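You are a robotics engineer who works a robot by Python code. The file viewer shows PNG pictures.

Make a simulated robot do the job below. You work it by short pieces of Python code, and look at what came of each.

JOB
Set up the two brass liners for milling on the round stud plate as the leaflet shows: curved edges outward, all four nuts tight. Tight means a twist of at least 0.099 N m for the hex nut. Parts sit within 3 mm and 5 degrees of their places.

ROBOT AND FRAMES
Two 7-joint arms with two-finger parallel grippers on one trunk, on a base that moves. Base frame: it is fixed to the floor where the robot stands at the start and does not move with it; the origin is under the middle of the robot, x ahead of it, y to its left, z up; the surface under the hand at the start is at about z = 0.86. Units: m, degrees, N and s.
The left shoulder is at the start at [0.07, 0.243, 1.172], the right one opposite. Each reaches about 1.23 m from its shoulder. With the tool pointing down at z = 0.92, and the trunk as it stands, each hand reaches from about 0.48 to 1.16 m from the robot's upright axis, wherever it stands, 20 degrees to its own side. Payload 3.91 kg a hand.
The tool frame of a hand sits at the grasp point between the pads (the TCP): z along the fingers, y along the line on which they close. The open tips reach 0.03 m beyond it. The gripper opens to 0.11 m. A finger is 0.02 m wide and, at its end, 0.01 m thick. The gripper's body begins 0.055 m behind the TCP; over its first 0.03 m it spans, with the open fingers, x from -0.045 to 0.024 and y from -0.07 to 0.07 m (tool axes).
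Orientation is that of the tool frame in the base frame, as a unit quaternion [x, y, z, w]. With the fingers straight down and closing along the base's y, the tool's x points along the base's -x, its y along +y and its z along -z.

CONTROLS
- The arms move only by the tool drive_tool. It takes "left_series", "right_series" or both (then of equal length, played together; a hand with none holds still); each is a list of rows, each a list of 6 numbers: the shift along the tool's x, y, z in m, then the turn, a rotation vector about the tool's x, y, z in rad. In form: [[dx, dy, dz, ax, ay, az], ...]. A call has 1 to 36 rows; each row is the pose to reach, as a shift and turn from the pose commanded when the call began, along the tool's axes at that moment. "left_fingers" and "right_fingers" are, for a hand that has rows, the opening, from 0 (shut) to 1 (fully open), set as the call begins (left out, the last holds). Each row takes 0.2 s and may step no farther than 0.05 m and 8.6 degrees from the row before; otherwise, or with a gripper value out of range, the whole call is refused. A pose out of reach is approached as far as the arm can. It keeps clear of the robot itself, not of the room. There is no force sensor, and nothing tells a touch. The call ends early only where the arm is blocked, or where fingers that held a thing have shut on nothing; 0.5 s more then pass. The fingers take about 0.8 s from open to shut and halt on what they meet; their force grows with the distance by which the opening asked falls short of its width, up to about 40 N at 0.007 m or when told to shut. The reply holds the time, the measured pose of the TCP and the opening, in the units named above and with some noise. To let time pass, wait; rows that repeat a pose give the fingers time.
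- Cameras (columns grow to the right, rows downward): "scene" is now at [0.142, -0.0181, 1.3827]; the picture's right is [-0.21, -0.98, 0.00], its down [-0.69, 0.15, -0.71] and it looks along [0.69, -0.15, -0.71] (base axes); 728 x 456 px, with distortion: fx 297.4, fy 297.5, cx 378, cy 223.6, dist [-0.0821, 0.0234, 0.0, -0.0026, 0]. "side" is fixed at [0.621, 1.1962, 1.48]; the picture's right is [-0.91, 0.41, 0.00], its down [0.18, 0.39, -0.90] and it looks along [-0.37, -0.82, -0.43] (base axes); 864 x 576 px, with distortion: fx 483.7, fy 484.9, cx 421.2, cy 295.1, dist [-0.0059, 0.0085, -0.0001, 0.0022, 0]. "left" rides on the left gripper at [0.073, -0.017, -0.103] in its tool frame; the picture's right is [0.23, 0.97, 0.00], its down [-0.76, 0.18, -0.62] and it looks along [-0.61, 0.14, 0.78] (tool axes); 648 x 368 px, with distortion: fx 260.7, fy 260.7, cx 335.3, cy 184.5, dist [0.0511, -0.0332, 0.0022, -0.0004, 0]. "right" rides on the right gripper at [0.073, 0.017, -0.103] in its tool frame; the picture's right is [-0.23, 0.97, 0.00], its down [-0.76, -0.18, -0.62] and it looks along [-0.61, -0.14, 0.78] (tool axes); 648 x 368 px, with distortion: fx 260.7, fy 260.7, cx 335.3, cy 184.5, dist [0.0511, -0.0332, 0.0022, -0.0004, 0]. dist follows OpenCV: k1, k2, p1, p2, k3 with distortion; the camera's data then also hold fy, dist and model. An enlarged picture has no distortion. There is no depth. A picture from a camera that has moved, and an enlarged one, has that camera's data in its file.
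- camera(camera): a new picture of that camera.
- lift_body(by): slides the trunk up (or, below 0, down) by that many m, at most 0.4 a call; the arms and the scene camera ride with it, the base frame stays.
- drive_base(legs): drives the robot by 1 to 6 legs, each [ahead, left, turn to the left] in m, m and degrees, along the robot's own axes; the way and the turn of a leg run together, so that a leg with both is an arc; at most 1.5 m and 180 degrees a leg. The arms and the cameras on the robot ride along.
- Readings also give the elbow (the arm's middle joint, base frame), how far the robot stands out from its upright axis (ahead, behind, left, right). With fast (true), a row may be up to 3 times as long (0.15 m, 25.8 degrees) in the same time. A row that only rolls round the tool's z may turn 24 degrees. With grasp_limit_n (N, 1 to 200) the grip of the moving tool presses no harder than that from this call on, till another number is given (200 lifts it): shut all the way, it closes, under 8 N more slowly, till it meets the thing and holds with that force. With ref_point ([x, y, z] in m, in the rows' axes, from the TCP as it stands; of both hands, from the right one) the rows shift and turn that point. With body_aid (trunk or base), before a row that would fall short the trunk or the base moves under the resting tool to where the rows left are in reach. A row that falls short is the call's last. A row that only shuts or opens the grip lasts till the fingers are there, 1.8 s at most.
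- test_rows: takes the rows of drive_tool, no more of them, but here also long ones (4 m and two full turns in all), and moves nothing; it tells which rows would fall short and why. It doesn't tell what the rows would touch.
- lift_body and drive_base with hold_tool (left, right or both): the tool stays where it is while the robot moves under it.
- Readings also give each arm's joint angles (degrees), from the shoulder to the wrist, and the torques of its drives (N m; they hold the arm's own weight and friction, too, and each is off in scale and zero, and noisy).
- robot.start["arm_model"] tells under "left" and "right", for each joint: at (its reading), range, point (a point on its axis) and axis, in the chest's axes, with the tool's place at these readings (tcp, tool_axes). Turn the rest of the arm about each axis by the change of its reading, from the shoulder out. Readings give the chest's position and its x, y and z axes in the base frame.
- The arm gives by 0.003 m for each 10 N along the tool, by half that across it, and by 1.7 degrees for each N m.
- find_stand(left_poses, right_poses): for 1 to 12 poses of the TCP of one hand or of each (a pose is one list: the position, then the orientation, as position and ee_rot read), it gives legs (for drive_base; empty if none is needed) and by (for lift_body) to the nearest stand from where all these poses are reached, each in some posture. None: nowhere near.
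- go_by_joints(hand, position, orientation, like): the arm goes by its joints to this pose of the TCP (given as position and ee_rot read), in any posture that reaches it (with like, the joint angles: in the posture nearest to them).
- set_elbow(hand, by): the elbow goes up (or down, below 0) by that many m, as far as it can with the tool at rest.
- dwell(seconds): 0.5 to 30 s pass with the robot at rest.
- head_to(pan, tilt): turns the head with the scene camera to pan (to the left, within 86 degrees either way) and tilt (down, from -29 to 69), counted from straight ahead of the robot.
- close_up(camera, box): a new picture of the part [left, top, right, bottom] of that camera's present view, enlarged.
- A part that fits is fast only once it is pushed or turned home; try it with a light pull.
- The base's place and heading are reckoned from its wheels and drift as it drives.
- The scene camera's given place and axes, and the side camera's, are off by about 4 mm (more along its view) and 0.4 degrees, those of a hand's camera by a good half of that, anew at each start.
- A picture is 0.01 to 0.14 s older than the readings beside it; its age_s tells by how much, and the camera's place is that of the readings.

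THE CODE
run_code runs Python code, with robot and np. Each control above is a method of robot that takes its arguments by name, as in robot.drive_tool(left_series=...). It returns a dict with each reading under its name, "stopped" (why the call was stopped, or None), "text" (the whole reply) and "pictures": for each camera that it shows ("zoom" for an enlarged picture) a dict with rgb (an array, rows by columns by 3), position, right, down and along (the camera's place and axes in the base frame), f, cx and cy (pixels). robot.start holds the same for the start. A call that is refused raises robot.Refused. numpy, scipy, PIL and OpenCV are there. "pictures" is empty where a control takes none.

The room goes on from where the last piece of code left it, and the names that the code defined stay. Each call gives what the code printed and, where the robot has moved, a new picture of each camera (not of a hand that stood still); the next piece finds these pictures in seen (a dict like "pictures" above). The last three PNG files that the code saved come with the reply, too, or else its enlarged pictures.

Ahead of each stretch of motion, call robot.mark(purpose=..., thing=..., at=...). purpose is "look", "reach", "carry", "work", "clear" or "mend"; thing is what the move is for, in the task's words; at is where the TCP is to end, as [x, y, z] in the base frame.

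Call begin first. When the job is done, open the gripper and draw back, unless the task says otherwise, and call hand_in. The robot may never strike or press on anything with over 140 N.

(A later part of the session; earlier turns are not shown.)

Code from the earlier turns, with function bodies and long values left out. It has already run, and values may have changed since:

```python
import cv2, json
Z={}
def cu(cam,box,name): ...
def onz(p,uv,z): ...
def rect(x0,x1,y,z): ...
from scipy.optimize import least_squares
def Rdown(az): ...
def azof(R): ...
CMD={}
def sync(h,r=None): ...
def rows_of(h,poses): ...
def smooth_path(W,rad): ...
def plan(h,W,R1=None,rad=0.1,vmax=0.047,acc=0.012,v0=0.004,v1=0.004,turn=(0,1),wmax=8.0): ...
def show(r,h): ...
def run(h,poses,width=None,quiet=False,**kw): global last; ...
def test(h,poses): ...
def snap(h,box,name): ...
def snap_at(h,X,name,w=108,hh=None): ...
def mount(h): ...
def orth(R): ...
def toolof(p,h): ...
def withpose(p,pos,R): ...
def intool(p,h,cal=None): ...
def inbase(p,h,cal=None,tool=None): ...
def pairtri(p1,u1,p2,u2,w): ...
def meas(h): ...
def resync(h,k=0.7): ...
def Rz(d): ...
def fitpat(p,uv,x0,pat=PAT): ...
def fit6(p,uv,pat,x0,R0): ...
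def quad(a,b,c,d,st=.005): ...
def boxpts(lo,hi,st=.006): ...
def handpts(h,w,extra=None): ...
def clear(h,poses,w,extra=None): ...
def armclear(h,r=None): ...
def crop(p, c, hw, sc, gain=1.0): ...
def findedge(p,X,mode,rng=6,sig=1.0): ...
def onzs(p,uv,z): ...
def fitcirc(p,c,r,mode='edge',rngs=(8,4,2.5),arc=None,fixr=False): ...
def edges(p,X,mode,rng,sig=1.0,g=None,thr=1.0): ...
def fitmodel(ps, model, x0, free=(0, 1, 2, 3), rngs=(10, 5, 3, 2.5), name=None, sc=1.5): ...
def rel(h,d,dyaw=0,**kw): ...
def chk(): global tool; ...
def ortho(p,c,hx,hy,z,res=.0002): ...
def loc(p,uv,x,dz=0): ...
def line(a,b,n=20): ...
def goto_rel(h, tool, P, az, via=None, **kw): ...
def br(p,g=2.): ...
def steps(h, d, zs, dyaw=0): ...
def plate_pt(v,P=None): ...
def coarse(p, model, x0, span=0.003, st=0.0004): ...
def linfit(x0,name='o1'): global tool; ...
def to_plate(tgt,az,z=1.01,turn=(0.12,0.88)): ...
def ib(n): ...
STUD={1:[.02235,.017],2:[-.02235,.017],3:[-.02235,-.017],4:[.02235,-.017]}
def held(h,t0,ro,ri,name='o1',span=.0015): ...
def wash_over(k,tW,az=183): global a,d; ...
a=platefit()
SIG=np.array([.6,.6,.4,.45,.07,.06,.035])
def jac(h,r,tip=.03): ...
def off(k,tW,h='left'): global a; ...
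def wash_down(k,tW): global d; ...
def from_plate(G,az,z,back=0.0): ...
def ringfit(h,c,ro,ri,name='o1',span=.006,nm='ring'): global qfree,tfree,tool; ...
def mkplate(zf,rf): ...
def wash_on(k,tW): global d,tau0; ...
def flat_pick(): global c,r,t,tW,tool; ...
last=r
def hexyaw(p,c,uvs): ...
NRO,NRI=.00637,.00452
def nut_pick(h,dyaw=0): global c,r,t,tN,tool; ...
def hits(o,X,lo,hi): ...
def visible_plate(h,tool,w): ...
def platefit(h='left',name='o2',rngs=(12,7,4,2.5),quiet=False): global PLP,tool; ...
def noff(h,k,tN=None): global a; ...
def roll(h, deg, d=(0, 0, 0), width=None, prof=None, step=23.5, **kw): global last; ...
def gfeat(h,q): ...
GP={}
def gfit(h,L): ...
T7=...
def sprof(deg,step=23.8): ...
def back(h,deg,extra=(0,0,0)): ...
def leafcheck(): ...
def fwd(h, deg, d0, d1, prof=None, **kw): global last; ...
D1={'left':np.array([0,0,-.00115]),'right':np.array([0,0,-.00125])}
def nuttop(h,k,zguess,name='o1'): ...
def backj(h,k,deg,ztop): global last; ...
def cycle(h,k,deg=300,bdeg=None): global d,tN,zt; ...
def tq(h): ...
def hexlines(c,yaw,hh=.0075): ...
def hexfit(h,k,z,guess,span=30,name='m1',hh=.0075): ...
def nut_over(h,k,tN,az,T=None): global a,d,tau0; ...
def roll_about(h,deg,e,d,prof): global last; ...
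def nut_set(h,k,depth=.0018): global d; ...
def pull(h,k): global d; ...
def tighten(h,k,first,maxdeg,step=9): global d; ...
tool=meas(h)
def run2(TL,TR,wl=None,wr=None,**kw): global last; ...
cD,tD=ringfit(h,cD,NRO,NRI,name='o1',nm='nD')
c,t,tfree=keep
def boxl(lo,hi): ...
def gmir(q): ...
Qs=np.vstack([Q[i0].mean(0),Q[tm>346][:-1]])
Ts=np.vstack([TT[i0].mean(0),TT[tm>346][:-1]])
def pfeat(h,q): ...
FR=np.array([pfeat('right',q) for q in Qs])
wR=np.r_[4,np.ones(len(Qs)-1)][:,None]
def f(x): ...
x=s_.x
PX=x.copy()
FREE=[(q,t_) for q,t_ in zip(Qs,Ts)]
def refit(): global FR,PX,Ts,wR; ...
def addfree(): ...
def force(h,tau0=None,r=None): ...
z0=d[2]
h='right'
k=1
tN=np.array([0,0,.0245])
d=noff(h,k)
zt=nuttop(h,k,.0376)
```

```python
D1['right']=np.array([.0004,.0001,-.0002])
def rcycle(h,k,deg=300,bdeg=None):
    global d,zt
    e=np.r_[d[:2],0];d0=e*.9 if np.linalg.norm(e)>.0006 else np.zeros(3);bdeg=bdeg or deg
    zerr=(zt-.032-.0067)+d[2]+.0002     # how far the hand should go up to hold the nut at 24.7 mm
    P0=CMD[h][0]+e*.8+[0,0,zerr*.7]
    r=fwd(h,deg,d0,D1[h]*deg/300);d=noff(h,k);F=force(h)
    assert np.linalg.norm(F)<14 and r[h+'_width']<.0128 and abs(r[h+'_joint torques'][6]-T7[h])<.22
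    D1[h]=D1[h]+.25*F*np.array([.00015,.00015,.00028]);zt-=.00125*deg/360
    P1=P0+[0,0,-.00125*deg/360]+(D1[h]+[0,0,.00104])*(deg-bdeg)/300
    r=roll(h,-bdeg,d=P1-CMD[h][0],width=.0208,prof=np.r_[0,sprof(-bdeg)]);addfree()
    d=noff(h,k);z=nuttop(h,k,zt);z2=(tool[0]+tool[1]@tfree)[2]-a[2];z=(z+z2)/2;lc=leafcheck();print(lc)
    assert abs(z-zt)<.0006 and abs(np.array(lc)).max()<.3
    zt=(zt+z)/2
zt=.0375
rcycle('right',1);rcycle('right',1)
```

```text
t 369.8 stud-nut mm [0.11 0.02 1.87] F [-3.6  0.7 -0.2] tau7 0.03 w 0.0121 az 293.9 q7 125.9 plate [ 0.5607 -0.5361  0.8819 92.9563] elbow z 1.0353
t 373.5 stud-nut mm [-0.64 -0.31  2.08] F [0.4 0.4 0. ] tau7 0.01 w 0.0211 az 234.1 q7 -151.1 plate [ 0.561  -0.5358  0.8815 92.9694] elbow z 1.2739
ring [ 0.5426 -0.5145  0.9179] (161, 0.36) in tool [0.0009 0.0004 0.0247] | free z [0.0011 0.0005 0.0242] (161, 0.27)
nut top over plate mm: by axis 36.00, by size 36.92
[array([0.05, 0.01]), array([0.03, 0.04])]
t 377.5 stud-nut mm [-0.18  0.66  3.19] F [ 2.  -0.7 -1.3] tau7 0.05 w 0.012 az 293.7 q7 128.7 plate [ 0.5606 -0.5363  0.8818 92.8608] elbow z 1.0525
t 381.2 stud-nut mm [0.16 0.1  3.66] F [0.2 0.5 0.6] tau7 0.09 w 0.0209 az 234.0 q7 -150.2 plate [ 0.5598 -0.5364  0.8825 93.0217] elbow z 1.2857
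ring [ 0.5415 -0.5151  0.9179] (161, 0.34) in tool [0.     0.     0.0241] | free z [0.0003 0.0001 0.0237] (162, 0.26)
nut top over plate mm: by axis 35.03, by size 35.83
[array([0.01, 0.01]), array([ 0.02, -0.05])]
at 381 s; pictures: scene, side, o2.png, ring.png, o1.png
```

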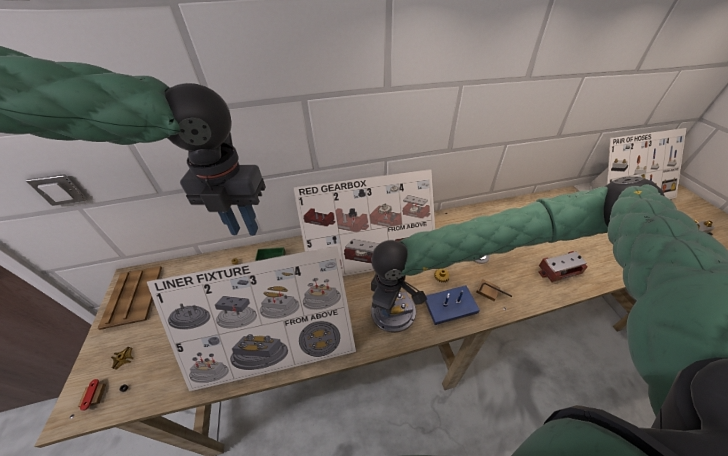

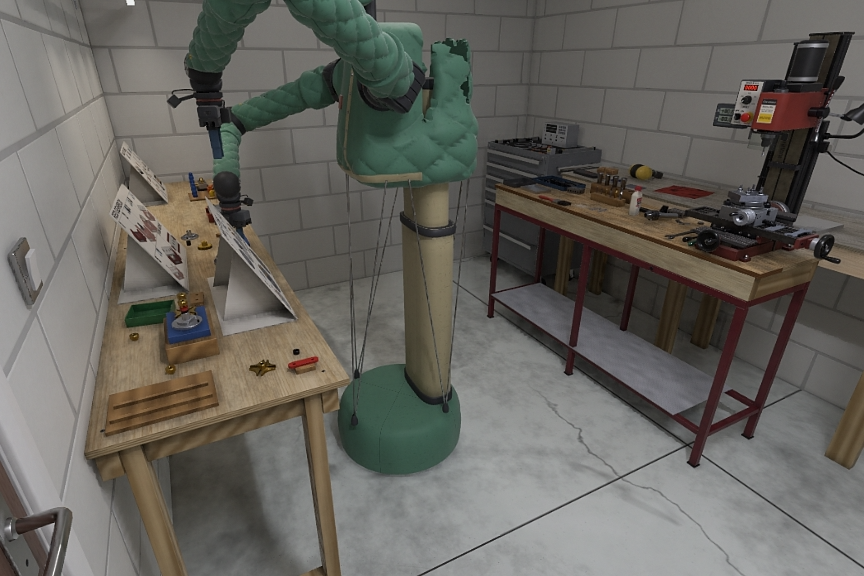

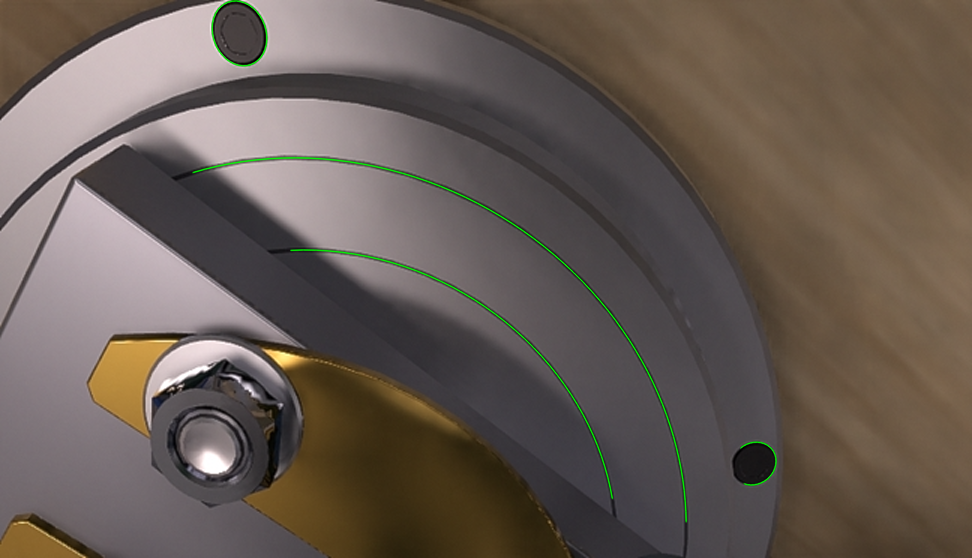

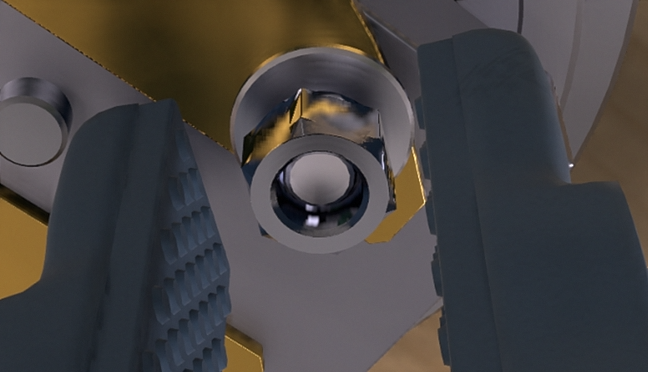

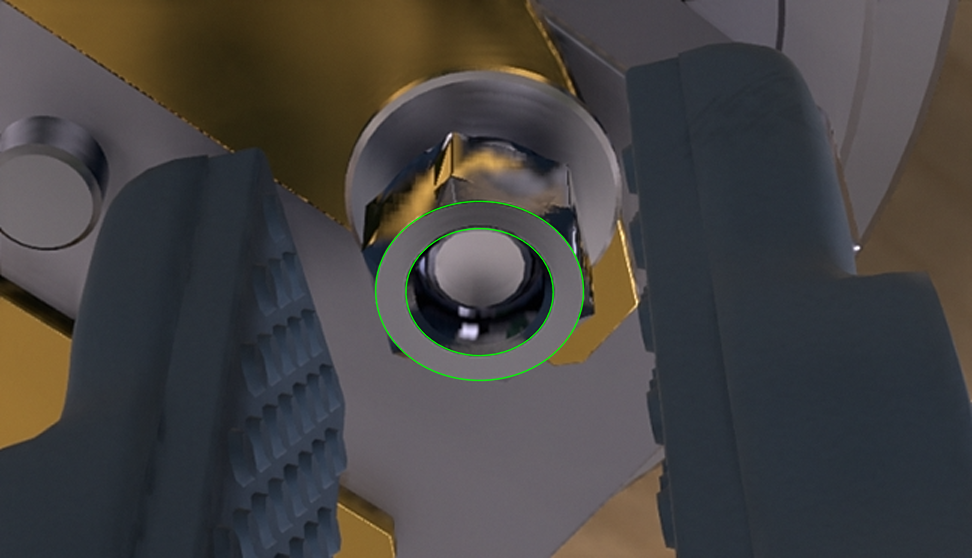

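```python
rcycle('right',1);rcycle('right',1);print(zt,T7,D1);hexfit('right',1,zt,azof(tool[1]),20)
```

```text
t 384.7 stud-nut mm [0.06 0.11 4.71] F [-1.  -0.4 -3.5] tau7 0.03 w 0.0121 az 293.5 q7 128.9 plate [ 0.5601 -0.5356  0.8811 92.9119] elbow z 1.0534
t 388.3 stud-nut mm [ 0.55 -0.14  3.66] F [0.6 0.3 1. ] tau7 -0.02 w 0.0209 az 234.0 q7 -149.9 plate [ 0.5602 -0.5366  0.8812 93.0716] elbow z 1.2889
ring [ 0.5418 -0.5153  0.9155] (159, 0.32) in tool [ 0.     -0.0004  0.0252] | free z [ 0.0003 -0.0004  0.0247] (161, 0.26)
nut top over plate mm: by axis 33.96, by size 34.88
[array([0.05, 0.03]), array([0.03, 0.01])]
t 391.7 stud-nut mm [0.12 0.04 5.02] F [-0.  -0.1 -5. ] tau7 -0.12 w 0.0119 az 293.8 q7 128.8 plate [ 0.5598 -0.537   0.8819 92.9563] elbow z 1.0586
t 395.3 stud-nut mm [-0.26 -0.43  5.82] F [-0.3 -0.1  0.3] tau7 0.02 w 0.0209 az 234.1 q7 -150.0 plate [ 0.5599 -0.536   0.8826 92.997 ] elbow z 1.2887
ring [ 0.5415 -0.5148  0.9159] (161, 0.33) in tool [0.0008 0.0001 0.024 ] | free z [0.0011 0.0001 0.0236] (161, 0.27)
nut top over plate mm: by axis 32.83, by size 33.80
[array([0.05, 0.02]), array([0.02, 0.08])]
0.03333638715656462 {'left': np.float64(0.19), 'right': np.float64(0.025757230772302603)} {'left': array([ 0.0005,  0.0003, -0.0007]), 'right': array([ 0.0003,  0.0001, -0.0009])}
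nut yaw 240.1 (mod 60: 0.1), lag 6.0
at 395 s; pictures: scene, side, o1.png, hx.png, m1.png
```

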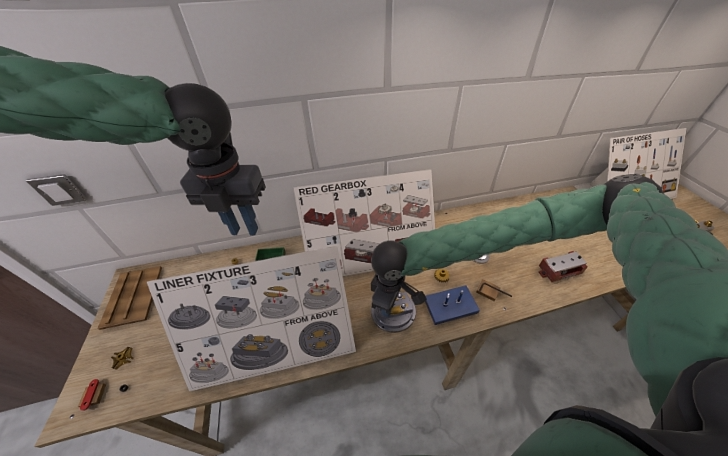

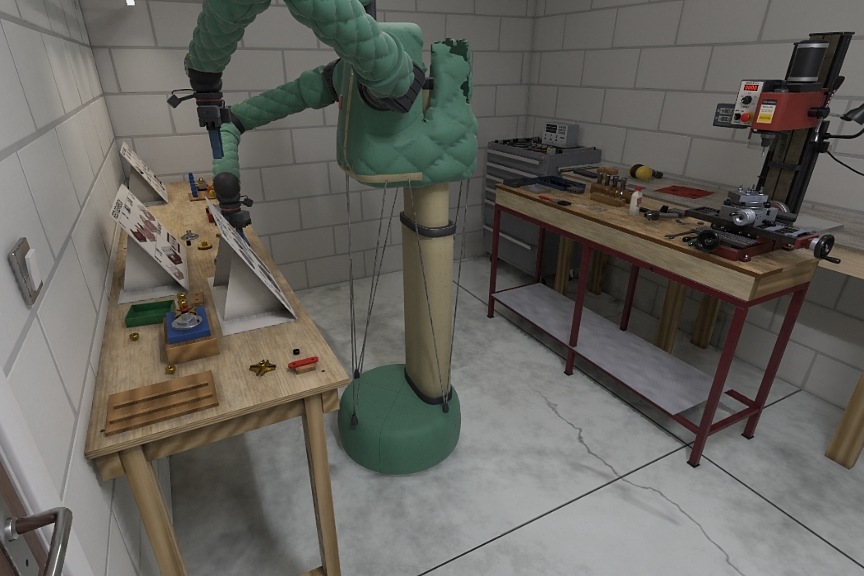

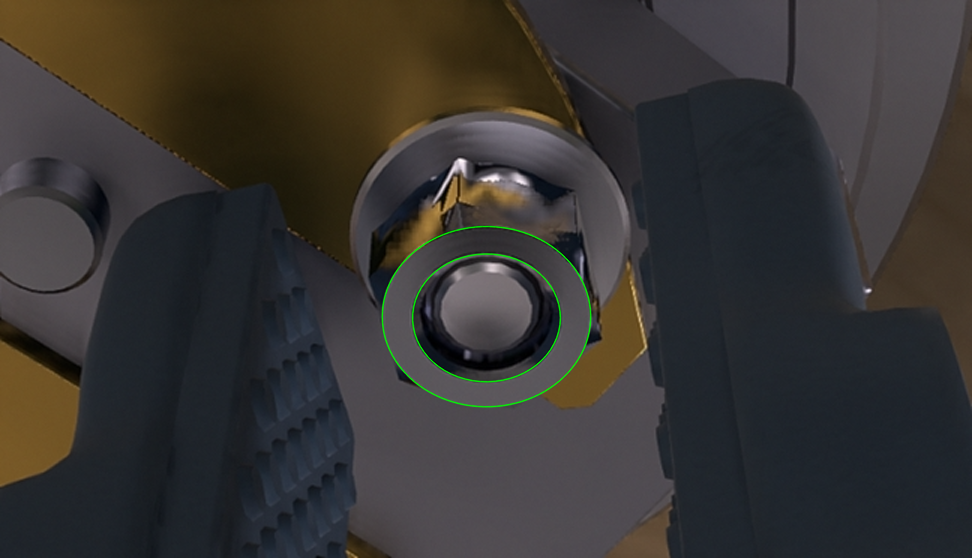

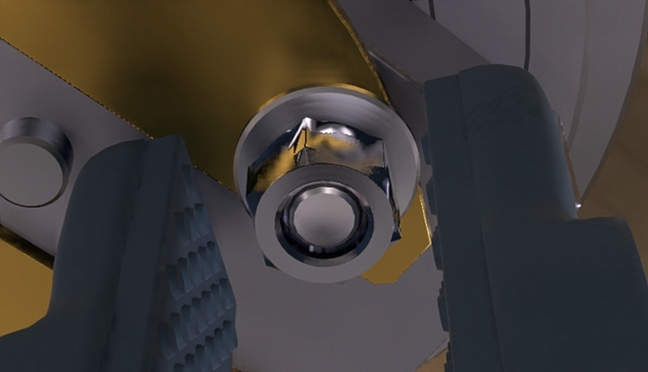

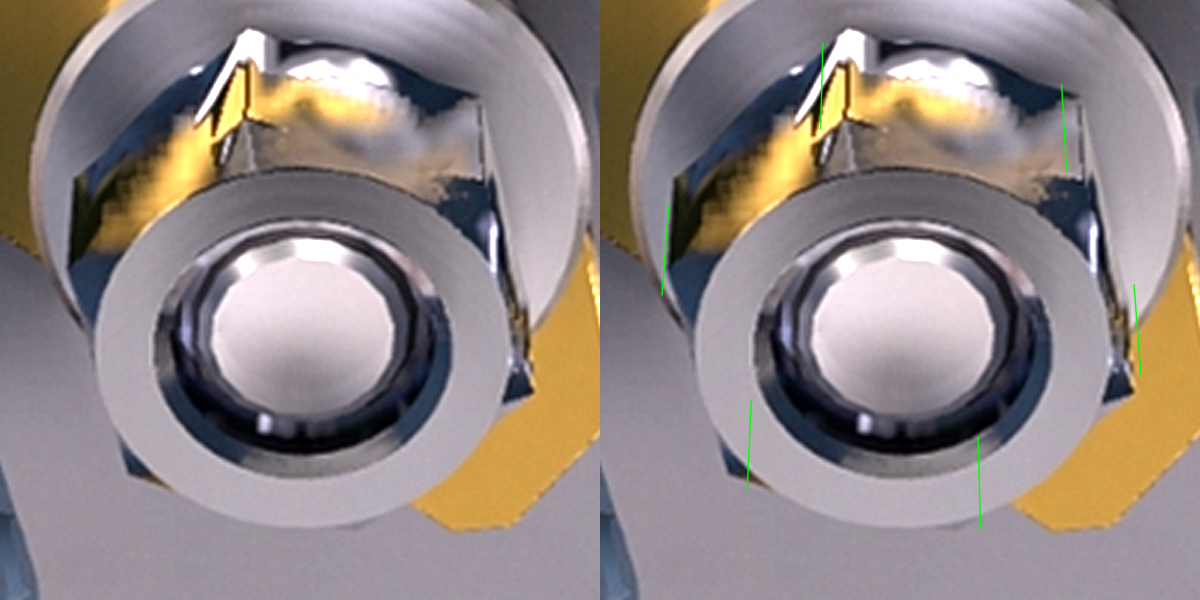

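```python
h='right';k=1
nuttop(h,2,.032,name='o3')
def tight2(h,k,first,maxdeg,step=9,d1=None):
    global d
    e=np.r_[d[:2],0];d0=e*.9 if np.linalg.norm(e)>.0006 else np.zeros(3)
    r=fwd(h,first,d0,D1[h]*first/300 if d1 is None else d1);tot=first;prev=0
    while True:
        print(tot,'twist %.2f'%tq(h),'w',last[h+'_width'],'F',force(h).round(1),'q7',last[h+'_joint angles'][6])
        if (tq(h)>.17 and prev>.13) or tq(h)>.3 or last[h+'_width']>.0127 or tot>=maxdeg: break
        prev=tq(h);s=min(step if prev<.15 else 5,maxdeg-tot);roll(h,s,prof=[s]);tot+=s
    d=noff(h,k);hexfit(h,k,.032,azof(tool[1])+10,12);return tot
tot=tight2(h,k,318,336)
```

```text
ring [ 0.544  -0.5592  0.9146] (157, 0.44) in tool [ 0.0353 -0.028   0.0253] | free z [ 0.0354 -0.0279  0.025 ] (157, 0.43)
nut top over plate mm: by axis 31.80, by size 32.27
318 twist 0.13 w 0.0121 F [-0.1  2.4  2. ] q7 144.3
327 twist 0.16 w 0.0125 F [-0.5 -0.5  0.5] q7 151.7
332 twist 0.16 w 0.0126 F [-0.6 -0.8  0.5] q7 156.1
336 twist 0.17 w 0.0127 F [-0.3  1.   2.6] q7 159.4
t 401.2 stud-nut mm [ 0.08 -0.21  6.09] F [-0.3  1.   2.6] tau7 0.2 w 0.0127 az 258.5 q7 159.4 plate [ 0.5604 -0.5363  0.8819 92.9953] elbow z 1.0175
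nut yaw 268.5 (mod 60: 28.5), lag 10.0
at 401 s; pictures: scene, right, side, o2.png, hx.png, m1.png
```

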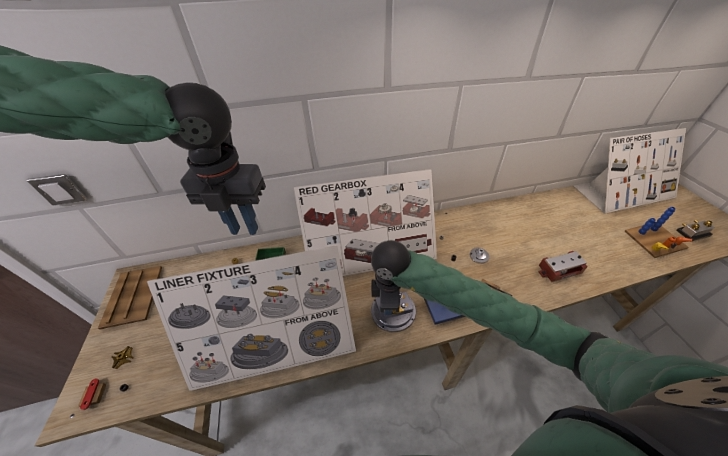

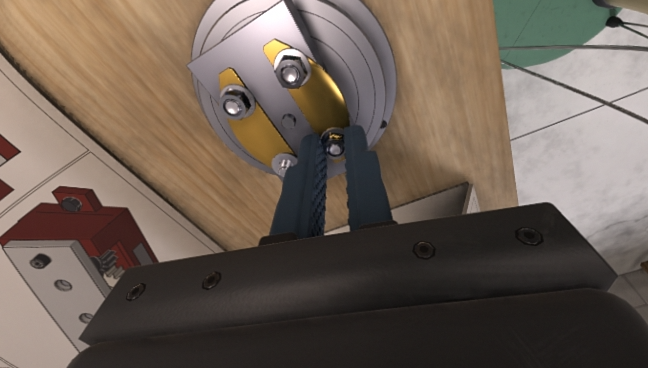

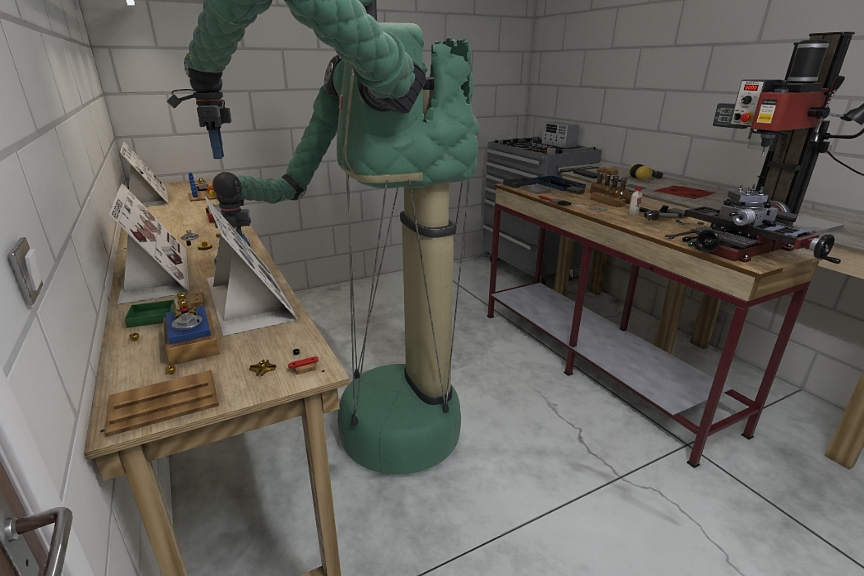

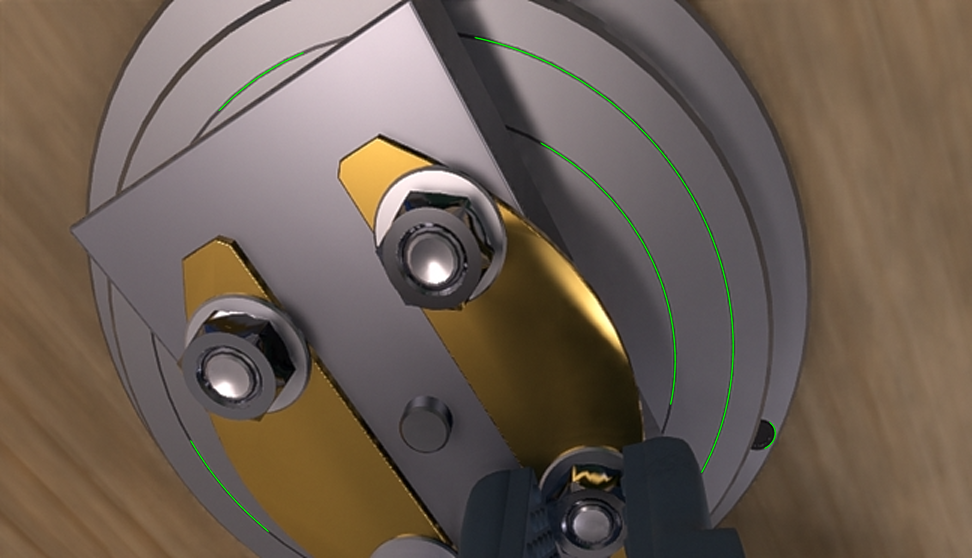

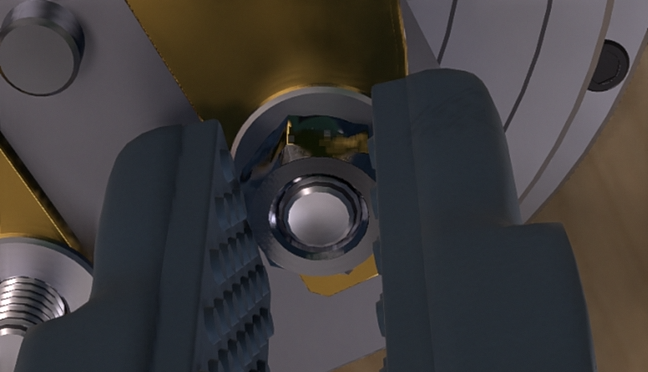

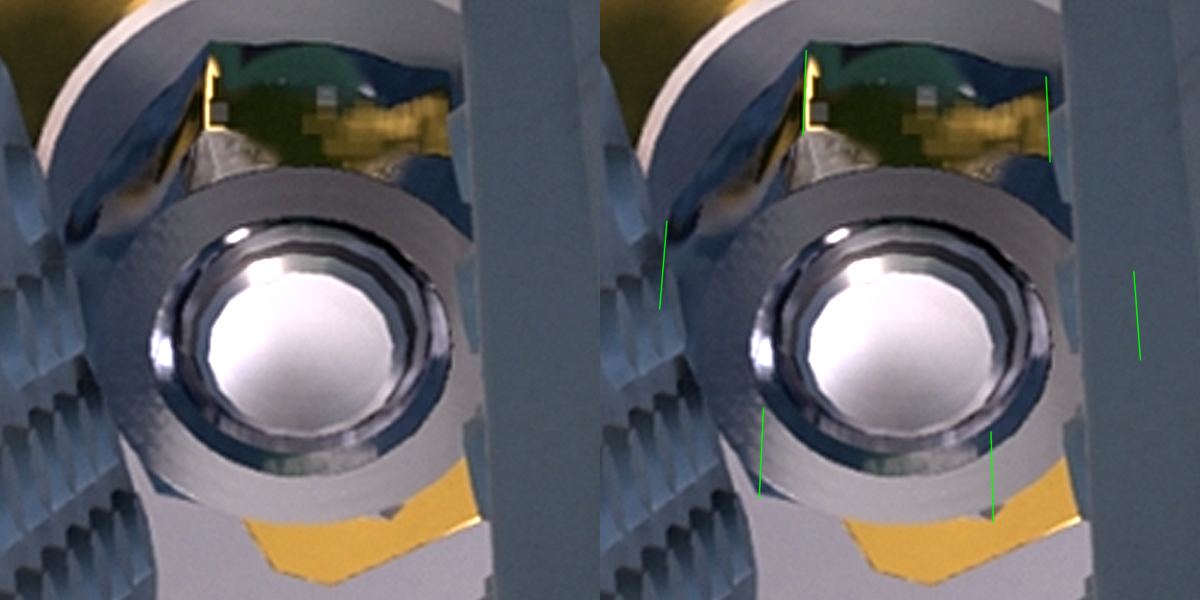

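```python
h='right';k=1
roll(h,8,prof=[8]);print('twist %.2f'%tq(h));d=noff(h,k);hexfit(h,k,.032,azof(tool[1])+14,12);nuttop(h,k,.032)
```

```text
twist 0.15
t 401.9 stud-nut mm [0.21 0.45 6.07] F [0.1 1.5 4.5] tau7 0.18 w 0.0134 az 250.6 q7 165.9 plate [ 0.5592 -0.5363  0.8832 92.919 ] elbow z 1.0118
nut yaw 268.1 (mod 60: 28.1), lag 17.5
ring [ 0.5411 -0.5149  0.9152] (150, 0.4) in tool [-0.0004 -0.      0.0251] | free z [-0.0001  0.      0.0246] (147, 0.34)
nut top over plate mm: by axis 31.90, by size 32.49
at 402 s; pictures: scene, right, side, m1.png, ring.png, o1.png
```

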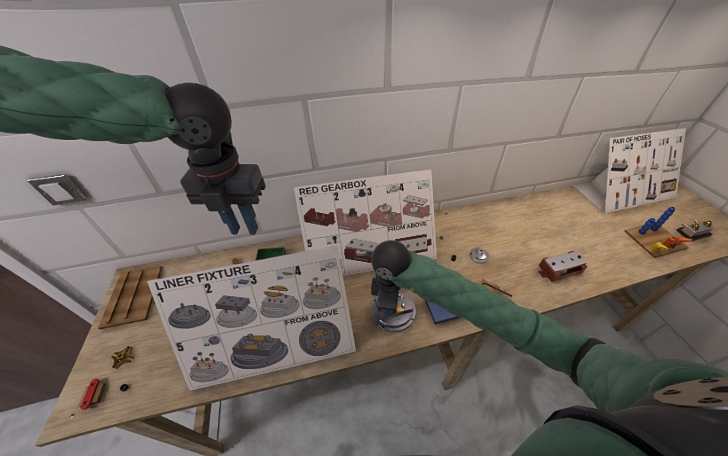

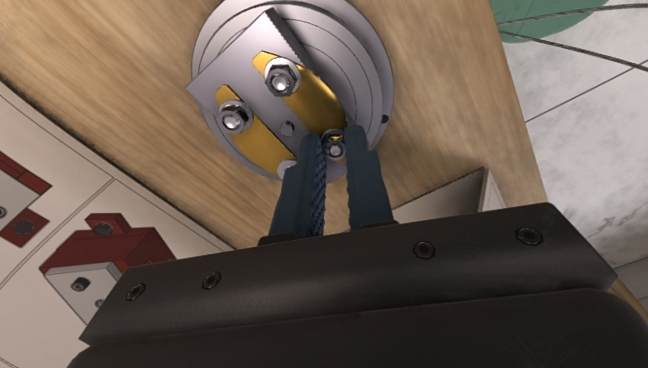

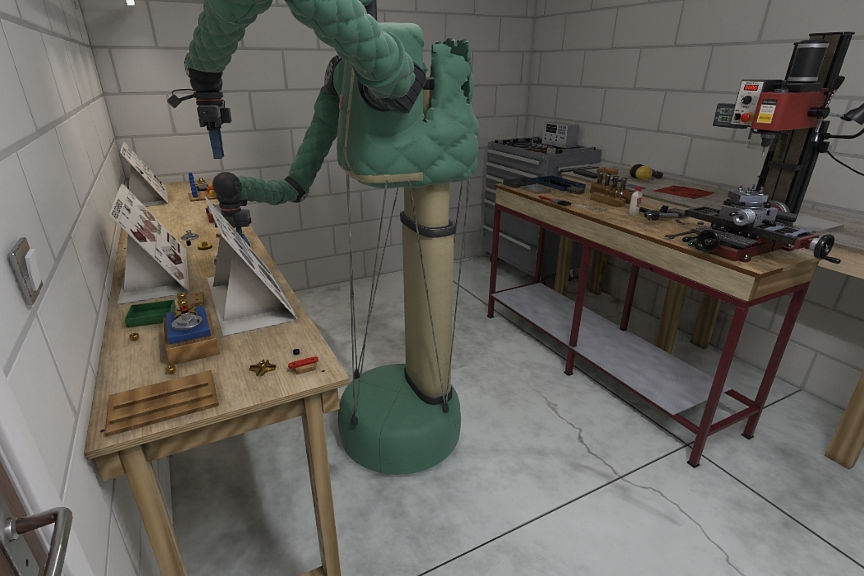

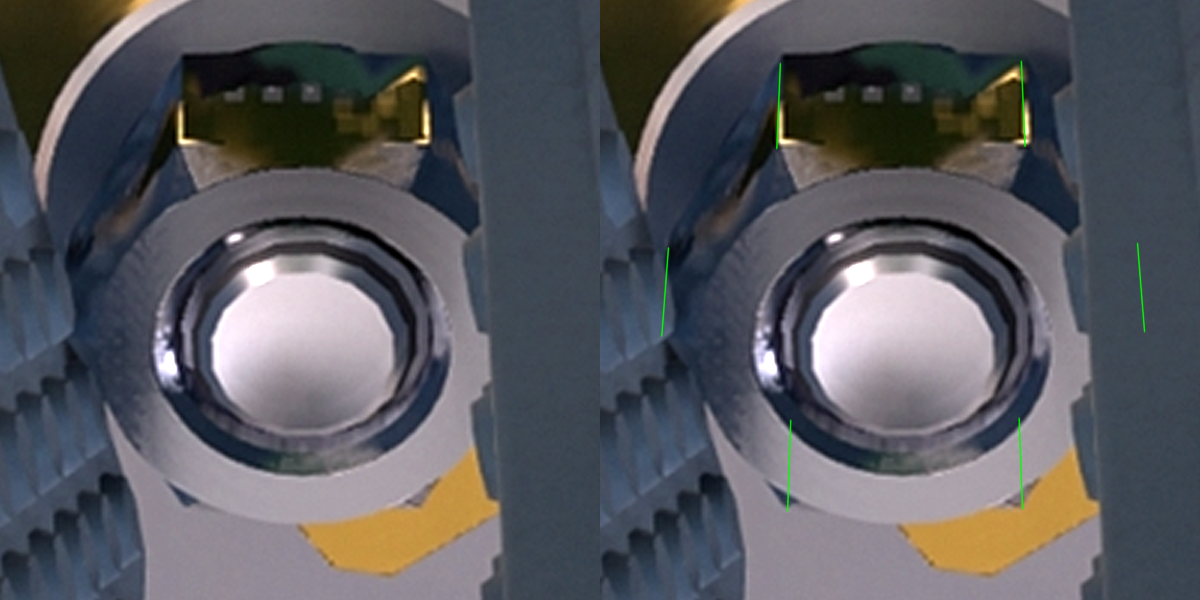

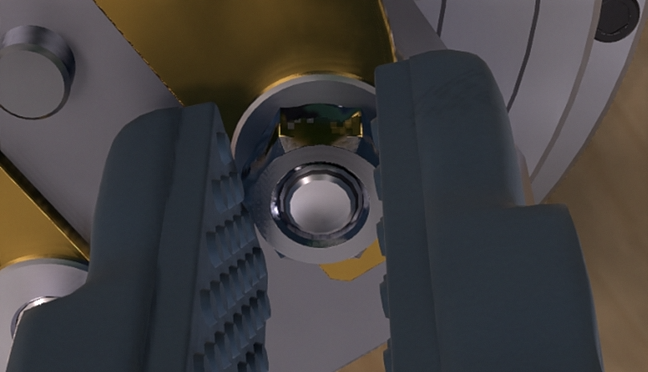

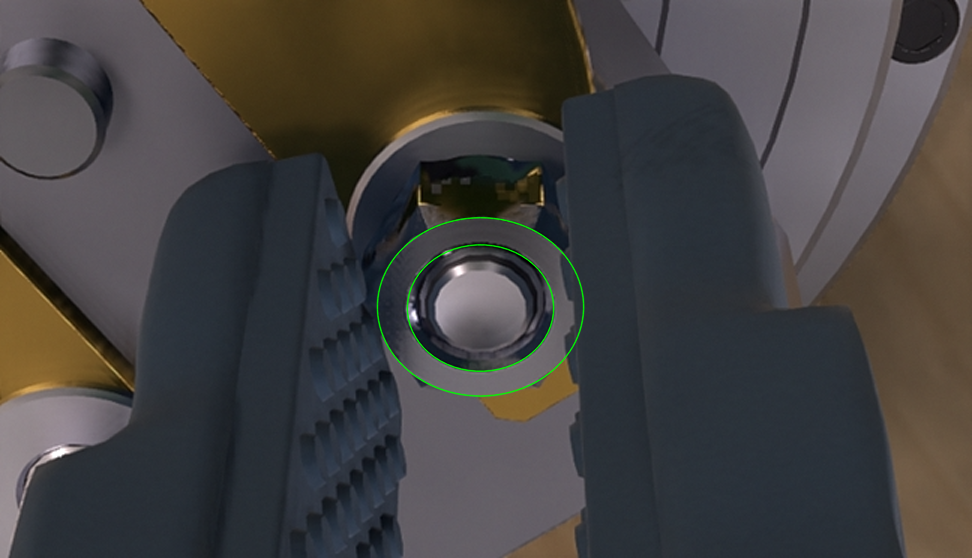

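```python
h='right';k=1
pD=inbase(Z['nD'],h,tool=Z['nD']['meas']);yD=hexyaw(pD,cD,[(268,212),(441,169)])
p0,R0=CMD[h];dd=force(h)*np.array([.00015,.00015,.00028])*.8
hov=np.array([cD[0]+.0016,cD[1]-.001-.005,.9165])
T=[(p0+dd*.5,R0)]+plan(h,[p0+dd+[0,0,.06],[.65,-.77,1.005],[hov[0]-.01,-.815,.975],hov],Rdown(-84.5),rad=[.035,.1,.05],turn=(.2,.75),vmax=.04,acc=.01,v0=.003,v1=.003)
cl=clear(h,T,.026);tt=test(h,T);print(len(T),cl,tt)
assert min(v[0] for v in cl.values())>6 and tt.startswith('every')
robot.mark(purpose='clear',thing='nut',at=(p0+[0,0,.05]).tolist())
r=run(h,T[:1],width=.024,quiet=True);addfree();d=noff(h,k);Y1=hexfit(h,k,.032,268,12);nuttop(h,k,.032,name='o3');assert last['right_width']>.021
robot.mark(purpose='reach',thing='nut',at=[cD[0],cD[1],.8933])
r=run(h,T[1:]);addfree();print(armclear(h))
c,t=ringfit(h,cD,NRO,NRI,name='o2')
```

```text
r [7.5 7.4] corner angles [34.7 35.5] mean 35.1
19 {'leaf': (58, [0.542, -0.516, 0.938]), 'red': (10, [0.806, -0.782, 0.917]), 'wall': (87, [0.806, -0.782, 0.917]), 'blue': (48, [0.603, -0.659, 1.002])} every row is in reach
t 402.4 stud-nut mm [-0.82  0.39  6.46] F [-0.2  0.6  0.4] tau7 0.09 w 0.0238 az 250.0 q7 166.4 plate [ 0.5601 -0.5359  0.8818 93.0719] elbow z 1.0112
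nut yaw 266.5 (mod 60: 26.5), lag 16.5
ring [ 0.5418 -0.5145  0.9138] (162, 0.37) in tool [0.     0.001  0.0247] | free z [0.0003 0.0011 0.0243] (160, 0.32)
nut top over plate mm: by axis 31.83, by size 32.45
right t 406.9 p [ 0.8063 -0.7788  0.9167] err mm [0.2 3.3 0.2] rot err [0.08 0.08 0.18] az 275.7 w 0.0238 stop None
   q [34.4, 42.4, -39.3, 86.5, -128.1, 92.3, 110.3] tau [40.31, 31.21, 19.9, 15.34, -0.27, 0.08, 0.08] elbow [0.3347, -0.9705, 1.1177] chest z 1.4402
{'leaf': 418, 'red': 78, 'geneva': 751, 'wall': 156, 'blue': 229, 'switch': 1039}
ring [ 0.8045 -0.7765  0.8688] (162, 0.2) in tool [-0.0026  0.0014  0.0479] | free z [-0.0027  0.0014  0.0483] (162, 0.14)
at 407 s; pictures: scene, right, side, o3.png, ring.png, o2.png
```

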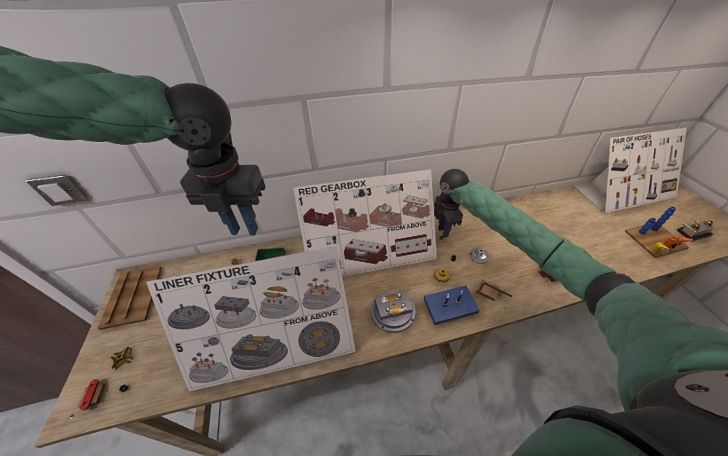

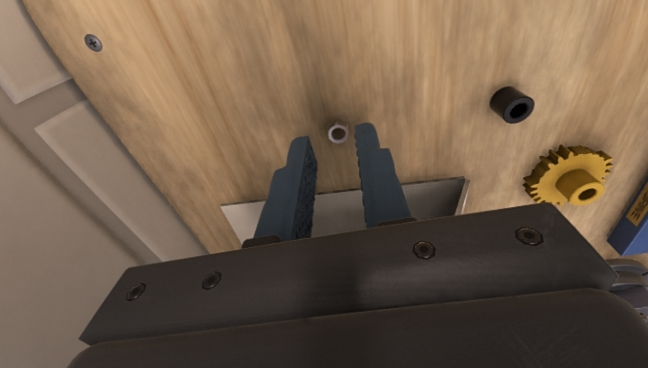

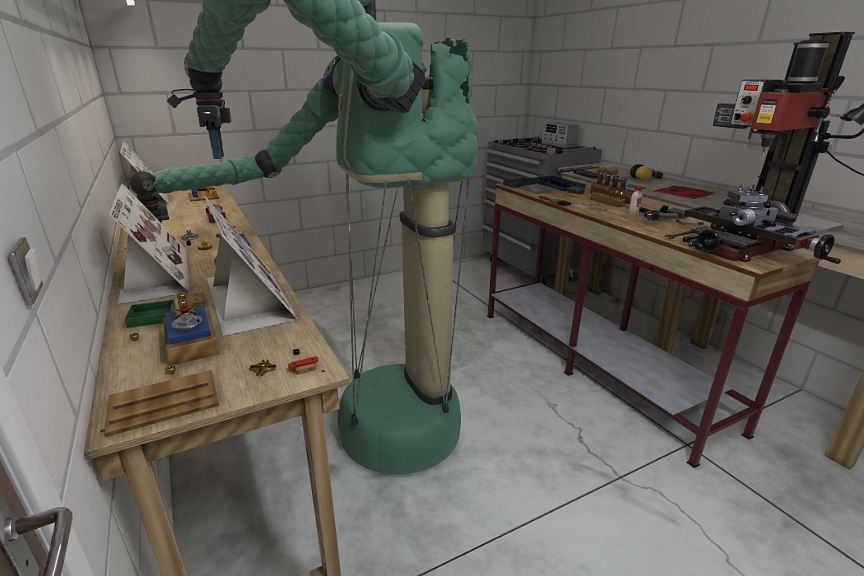

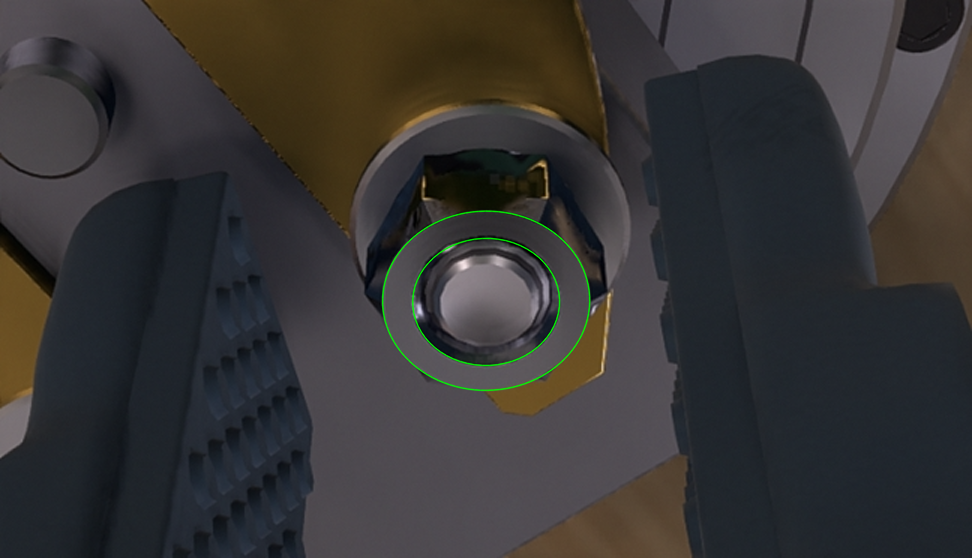

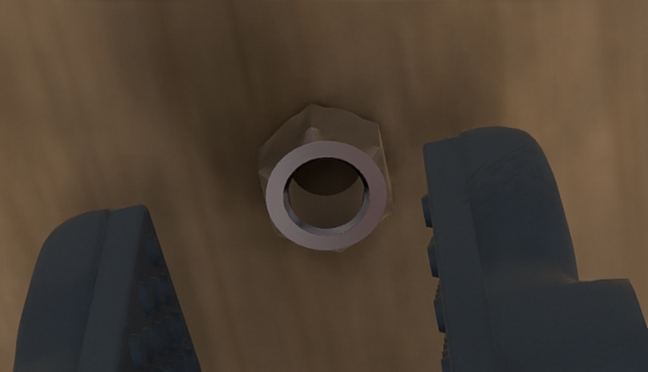

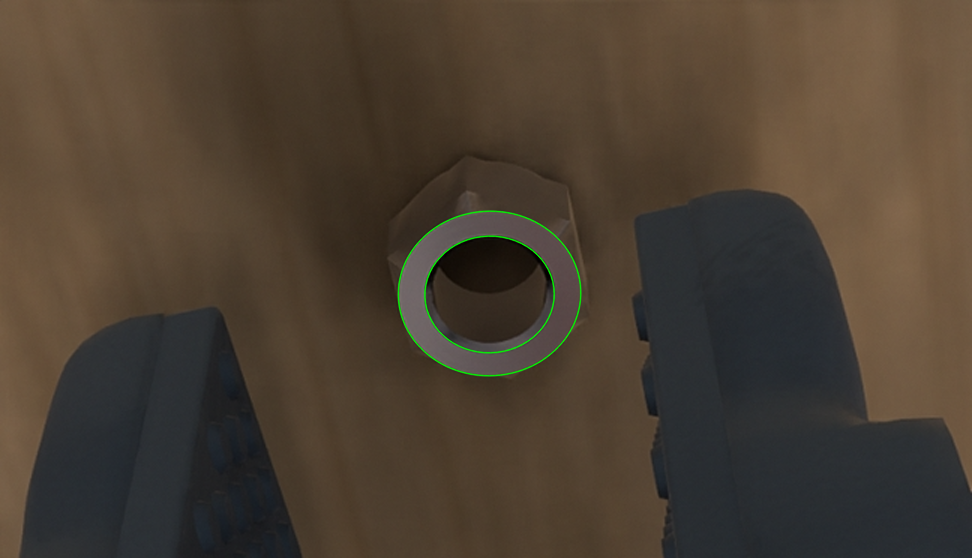

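```python
h='right'
p=inbase(Z['ring'],h,tool=tool);yD=hexyaw(p,c,[(258,172),(312,127),(380,148),(392,213)])
full=inbase(robot.camera(camera=h)['pictures'][h],h,tool=tool)
print(onz(full,(221,205),.862),onz(full,(464,177),.862),onz(full,(470,179),.865),tool[0],force(h))
e3=cu('scene',[400,160,500,260],'e3');RED0=cv2.cvtColor(cu('scene',[290,165,430,255],'red0')['rgb'],cv2.COLOR_RGB2GRAY).astype(np.float32)
```

```text
r [7.5 7.5 7.5 7.5] corner angles [34.4 33.7 34.5 33.1] mean 34.0
[ 0.9059 -0.7228  0.862 ] [ 0.7175 -0.726   0.862 ] [ 0.7144 -0.726   0.865 ] [ 0.8063 -0.779   0.9167] [-0.1023  0.3438  0.4778]
at 407 s; pictures: e3.png, red0.png
```

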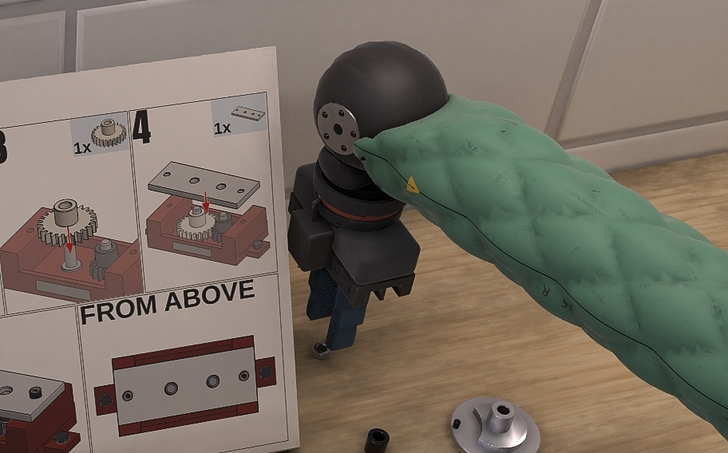

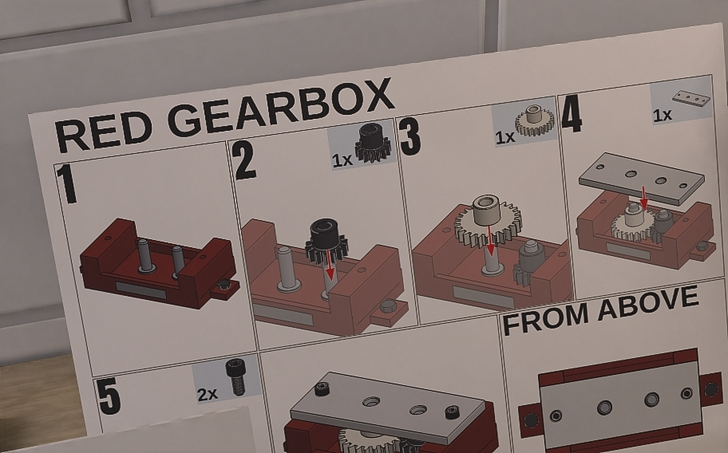

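```python
h='right'
nut_pick(h,-1.5);print(tN,force(h))
def redcheck():
    g1=cv2.cvtColor(robot.close_up(camera='scene',box=[290,165,430,255])['pictures']['zoom']['rgb'],cv2.COLOR_RGB2GRAY).astype(np.float32)
    return [np.round(cv2.phaseCorrelate(RED0[s].copy(),g1[s].copy(),cv2.createHanningWindow(RED0[s].shape[::-1],cv2.CV_32F))[0],2) for s in (np.s_[70:300,100:700],np.s_[0:60,0:420])]
print(redcheck())
```

```text
right t 408.0 p [ 0.8055 -0.7782  0.8924] err mm [ 1.1  1.4 -0.5] rot err [-0.01  0.16 -0.03] az 274.0 w 0.0218 stop None
   q [33.4, 41.6, -39.7, 85.0, -129.0, 90.6, 111.2] tau [39.89, 31.45, 19.69, 16.64, -0.27, -0.01, 0.16] elbow [0.3295, -0.9641, 1.1054] chest z 1.4402
ring [ 0.8059 -0.777   0.8688] (162, 0.28) in tool [-0.0008 -0.0002  0.0237] | free z [-0.0012 -0.0003  0.0244] (162, 0.18)
F [-0.3232  0.0979  0.0082]
right t 408.6 p [ 0.8058 -0.7777  0.8926] err mm [ 1.4  1.9 -0.3] rot err [ 0.07  0.25 -0.03] az 274.0 w 0.0119 stop None
   q [33.5, 41.5, -39.7, 84.9, -128.9, 90.7, 111.2] tau [39.91, 31.17, 20.03, 15.78, -0.15, 0.06, 0.1] elbow [0.3344, -0.9637, 1.1059] chest z 1.4402
held [-0.0007  0.0001  0.0244] (136, 0.32)
[-0.0007  0.0001  0.0244] [ 0.0981 -0.0356 -0.0415]
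[array([-0.01, -0.01]), array([-0.02, -0.01])]
at 409 s; pictures: scene, right, side, o1.png, ring.png, o3.png
```

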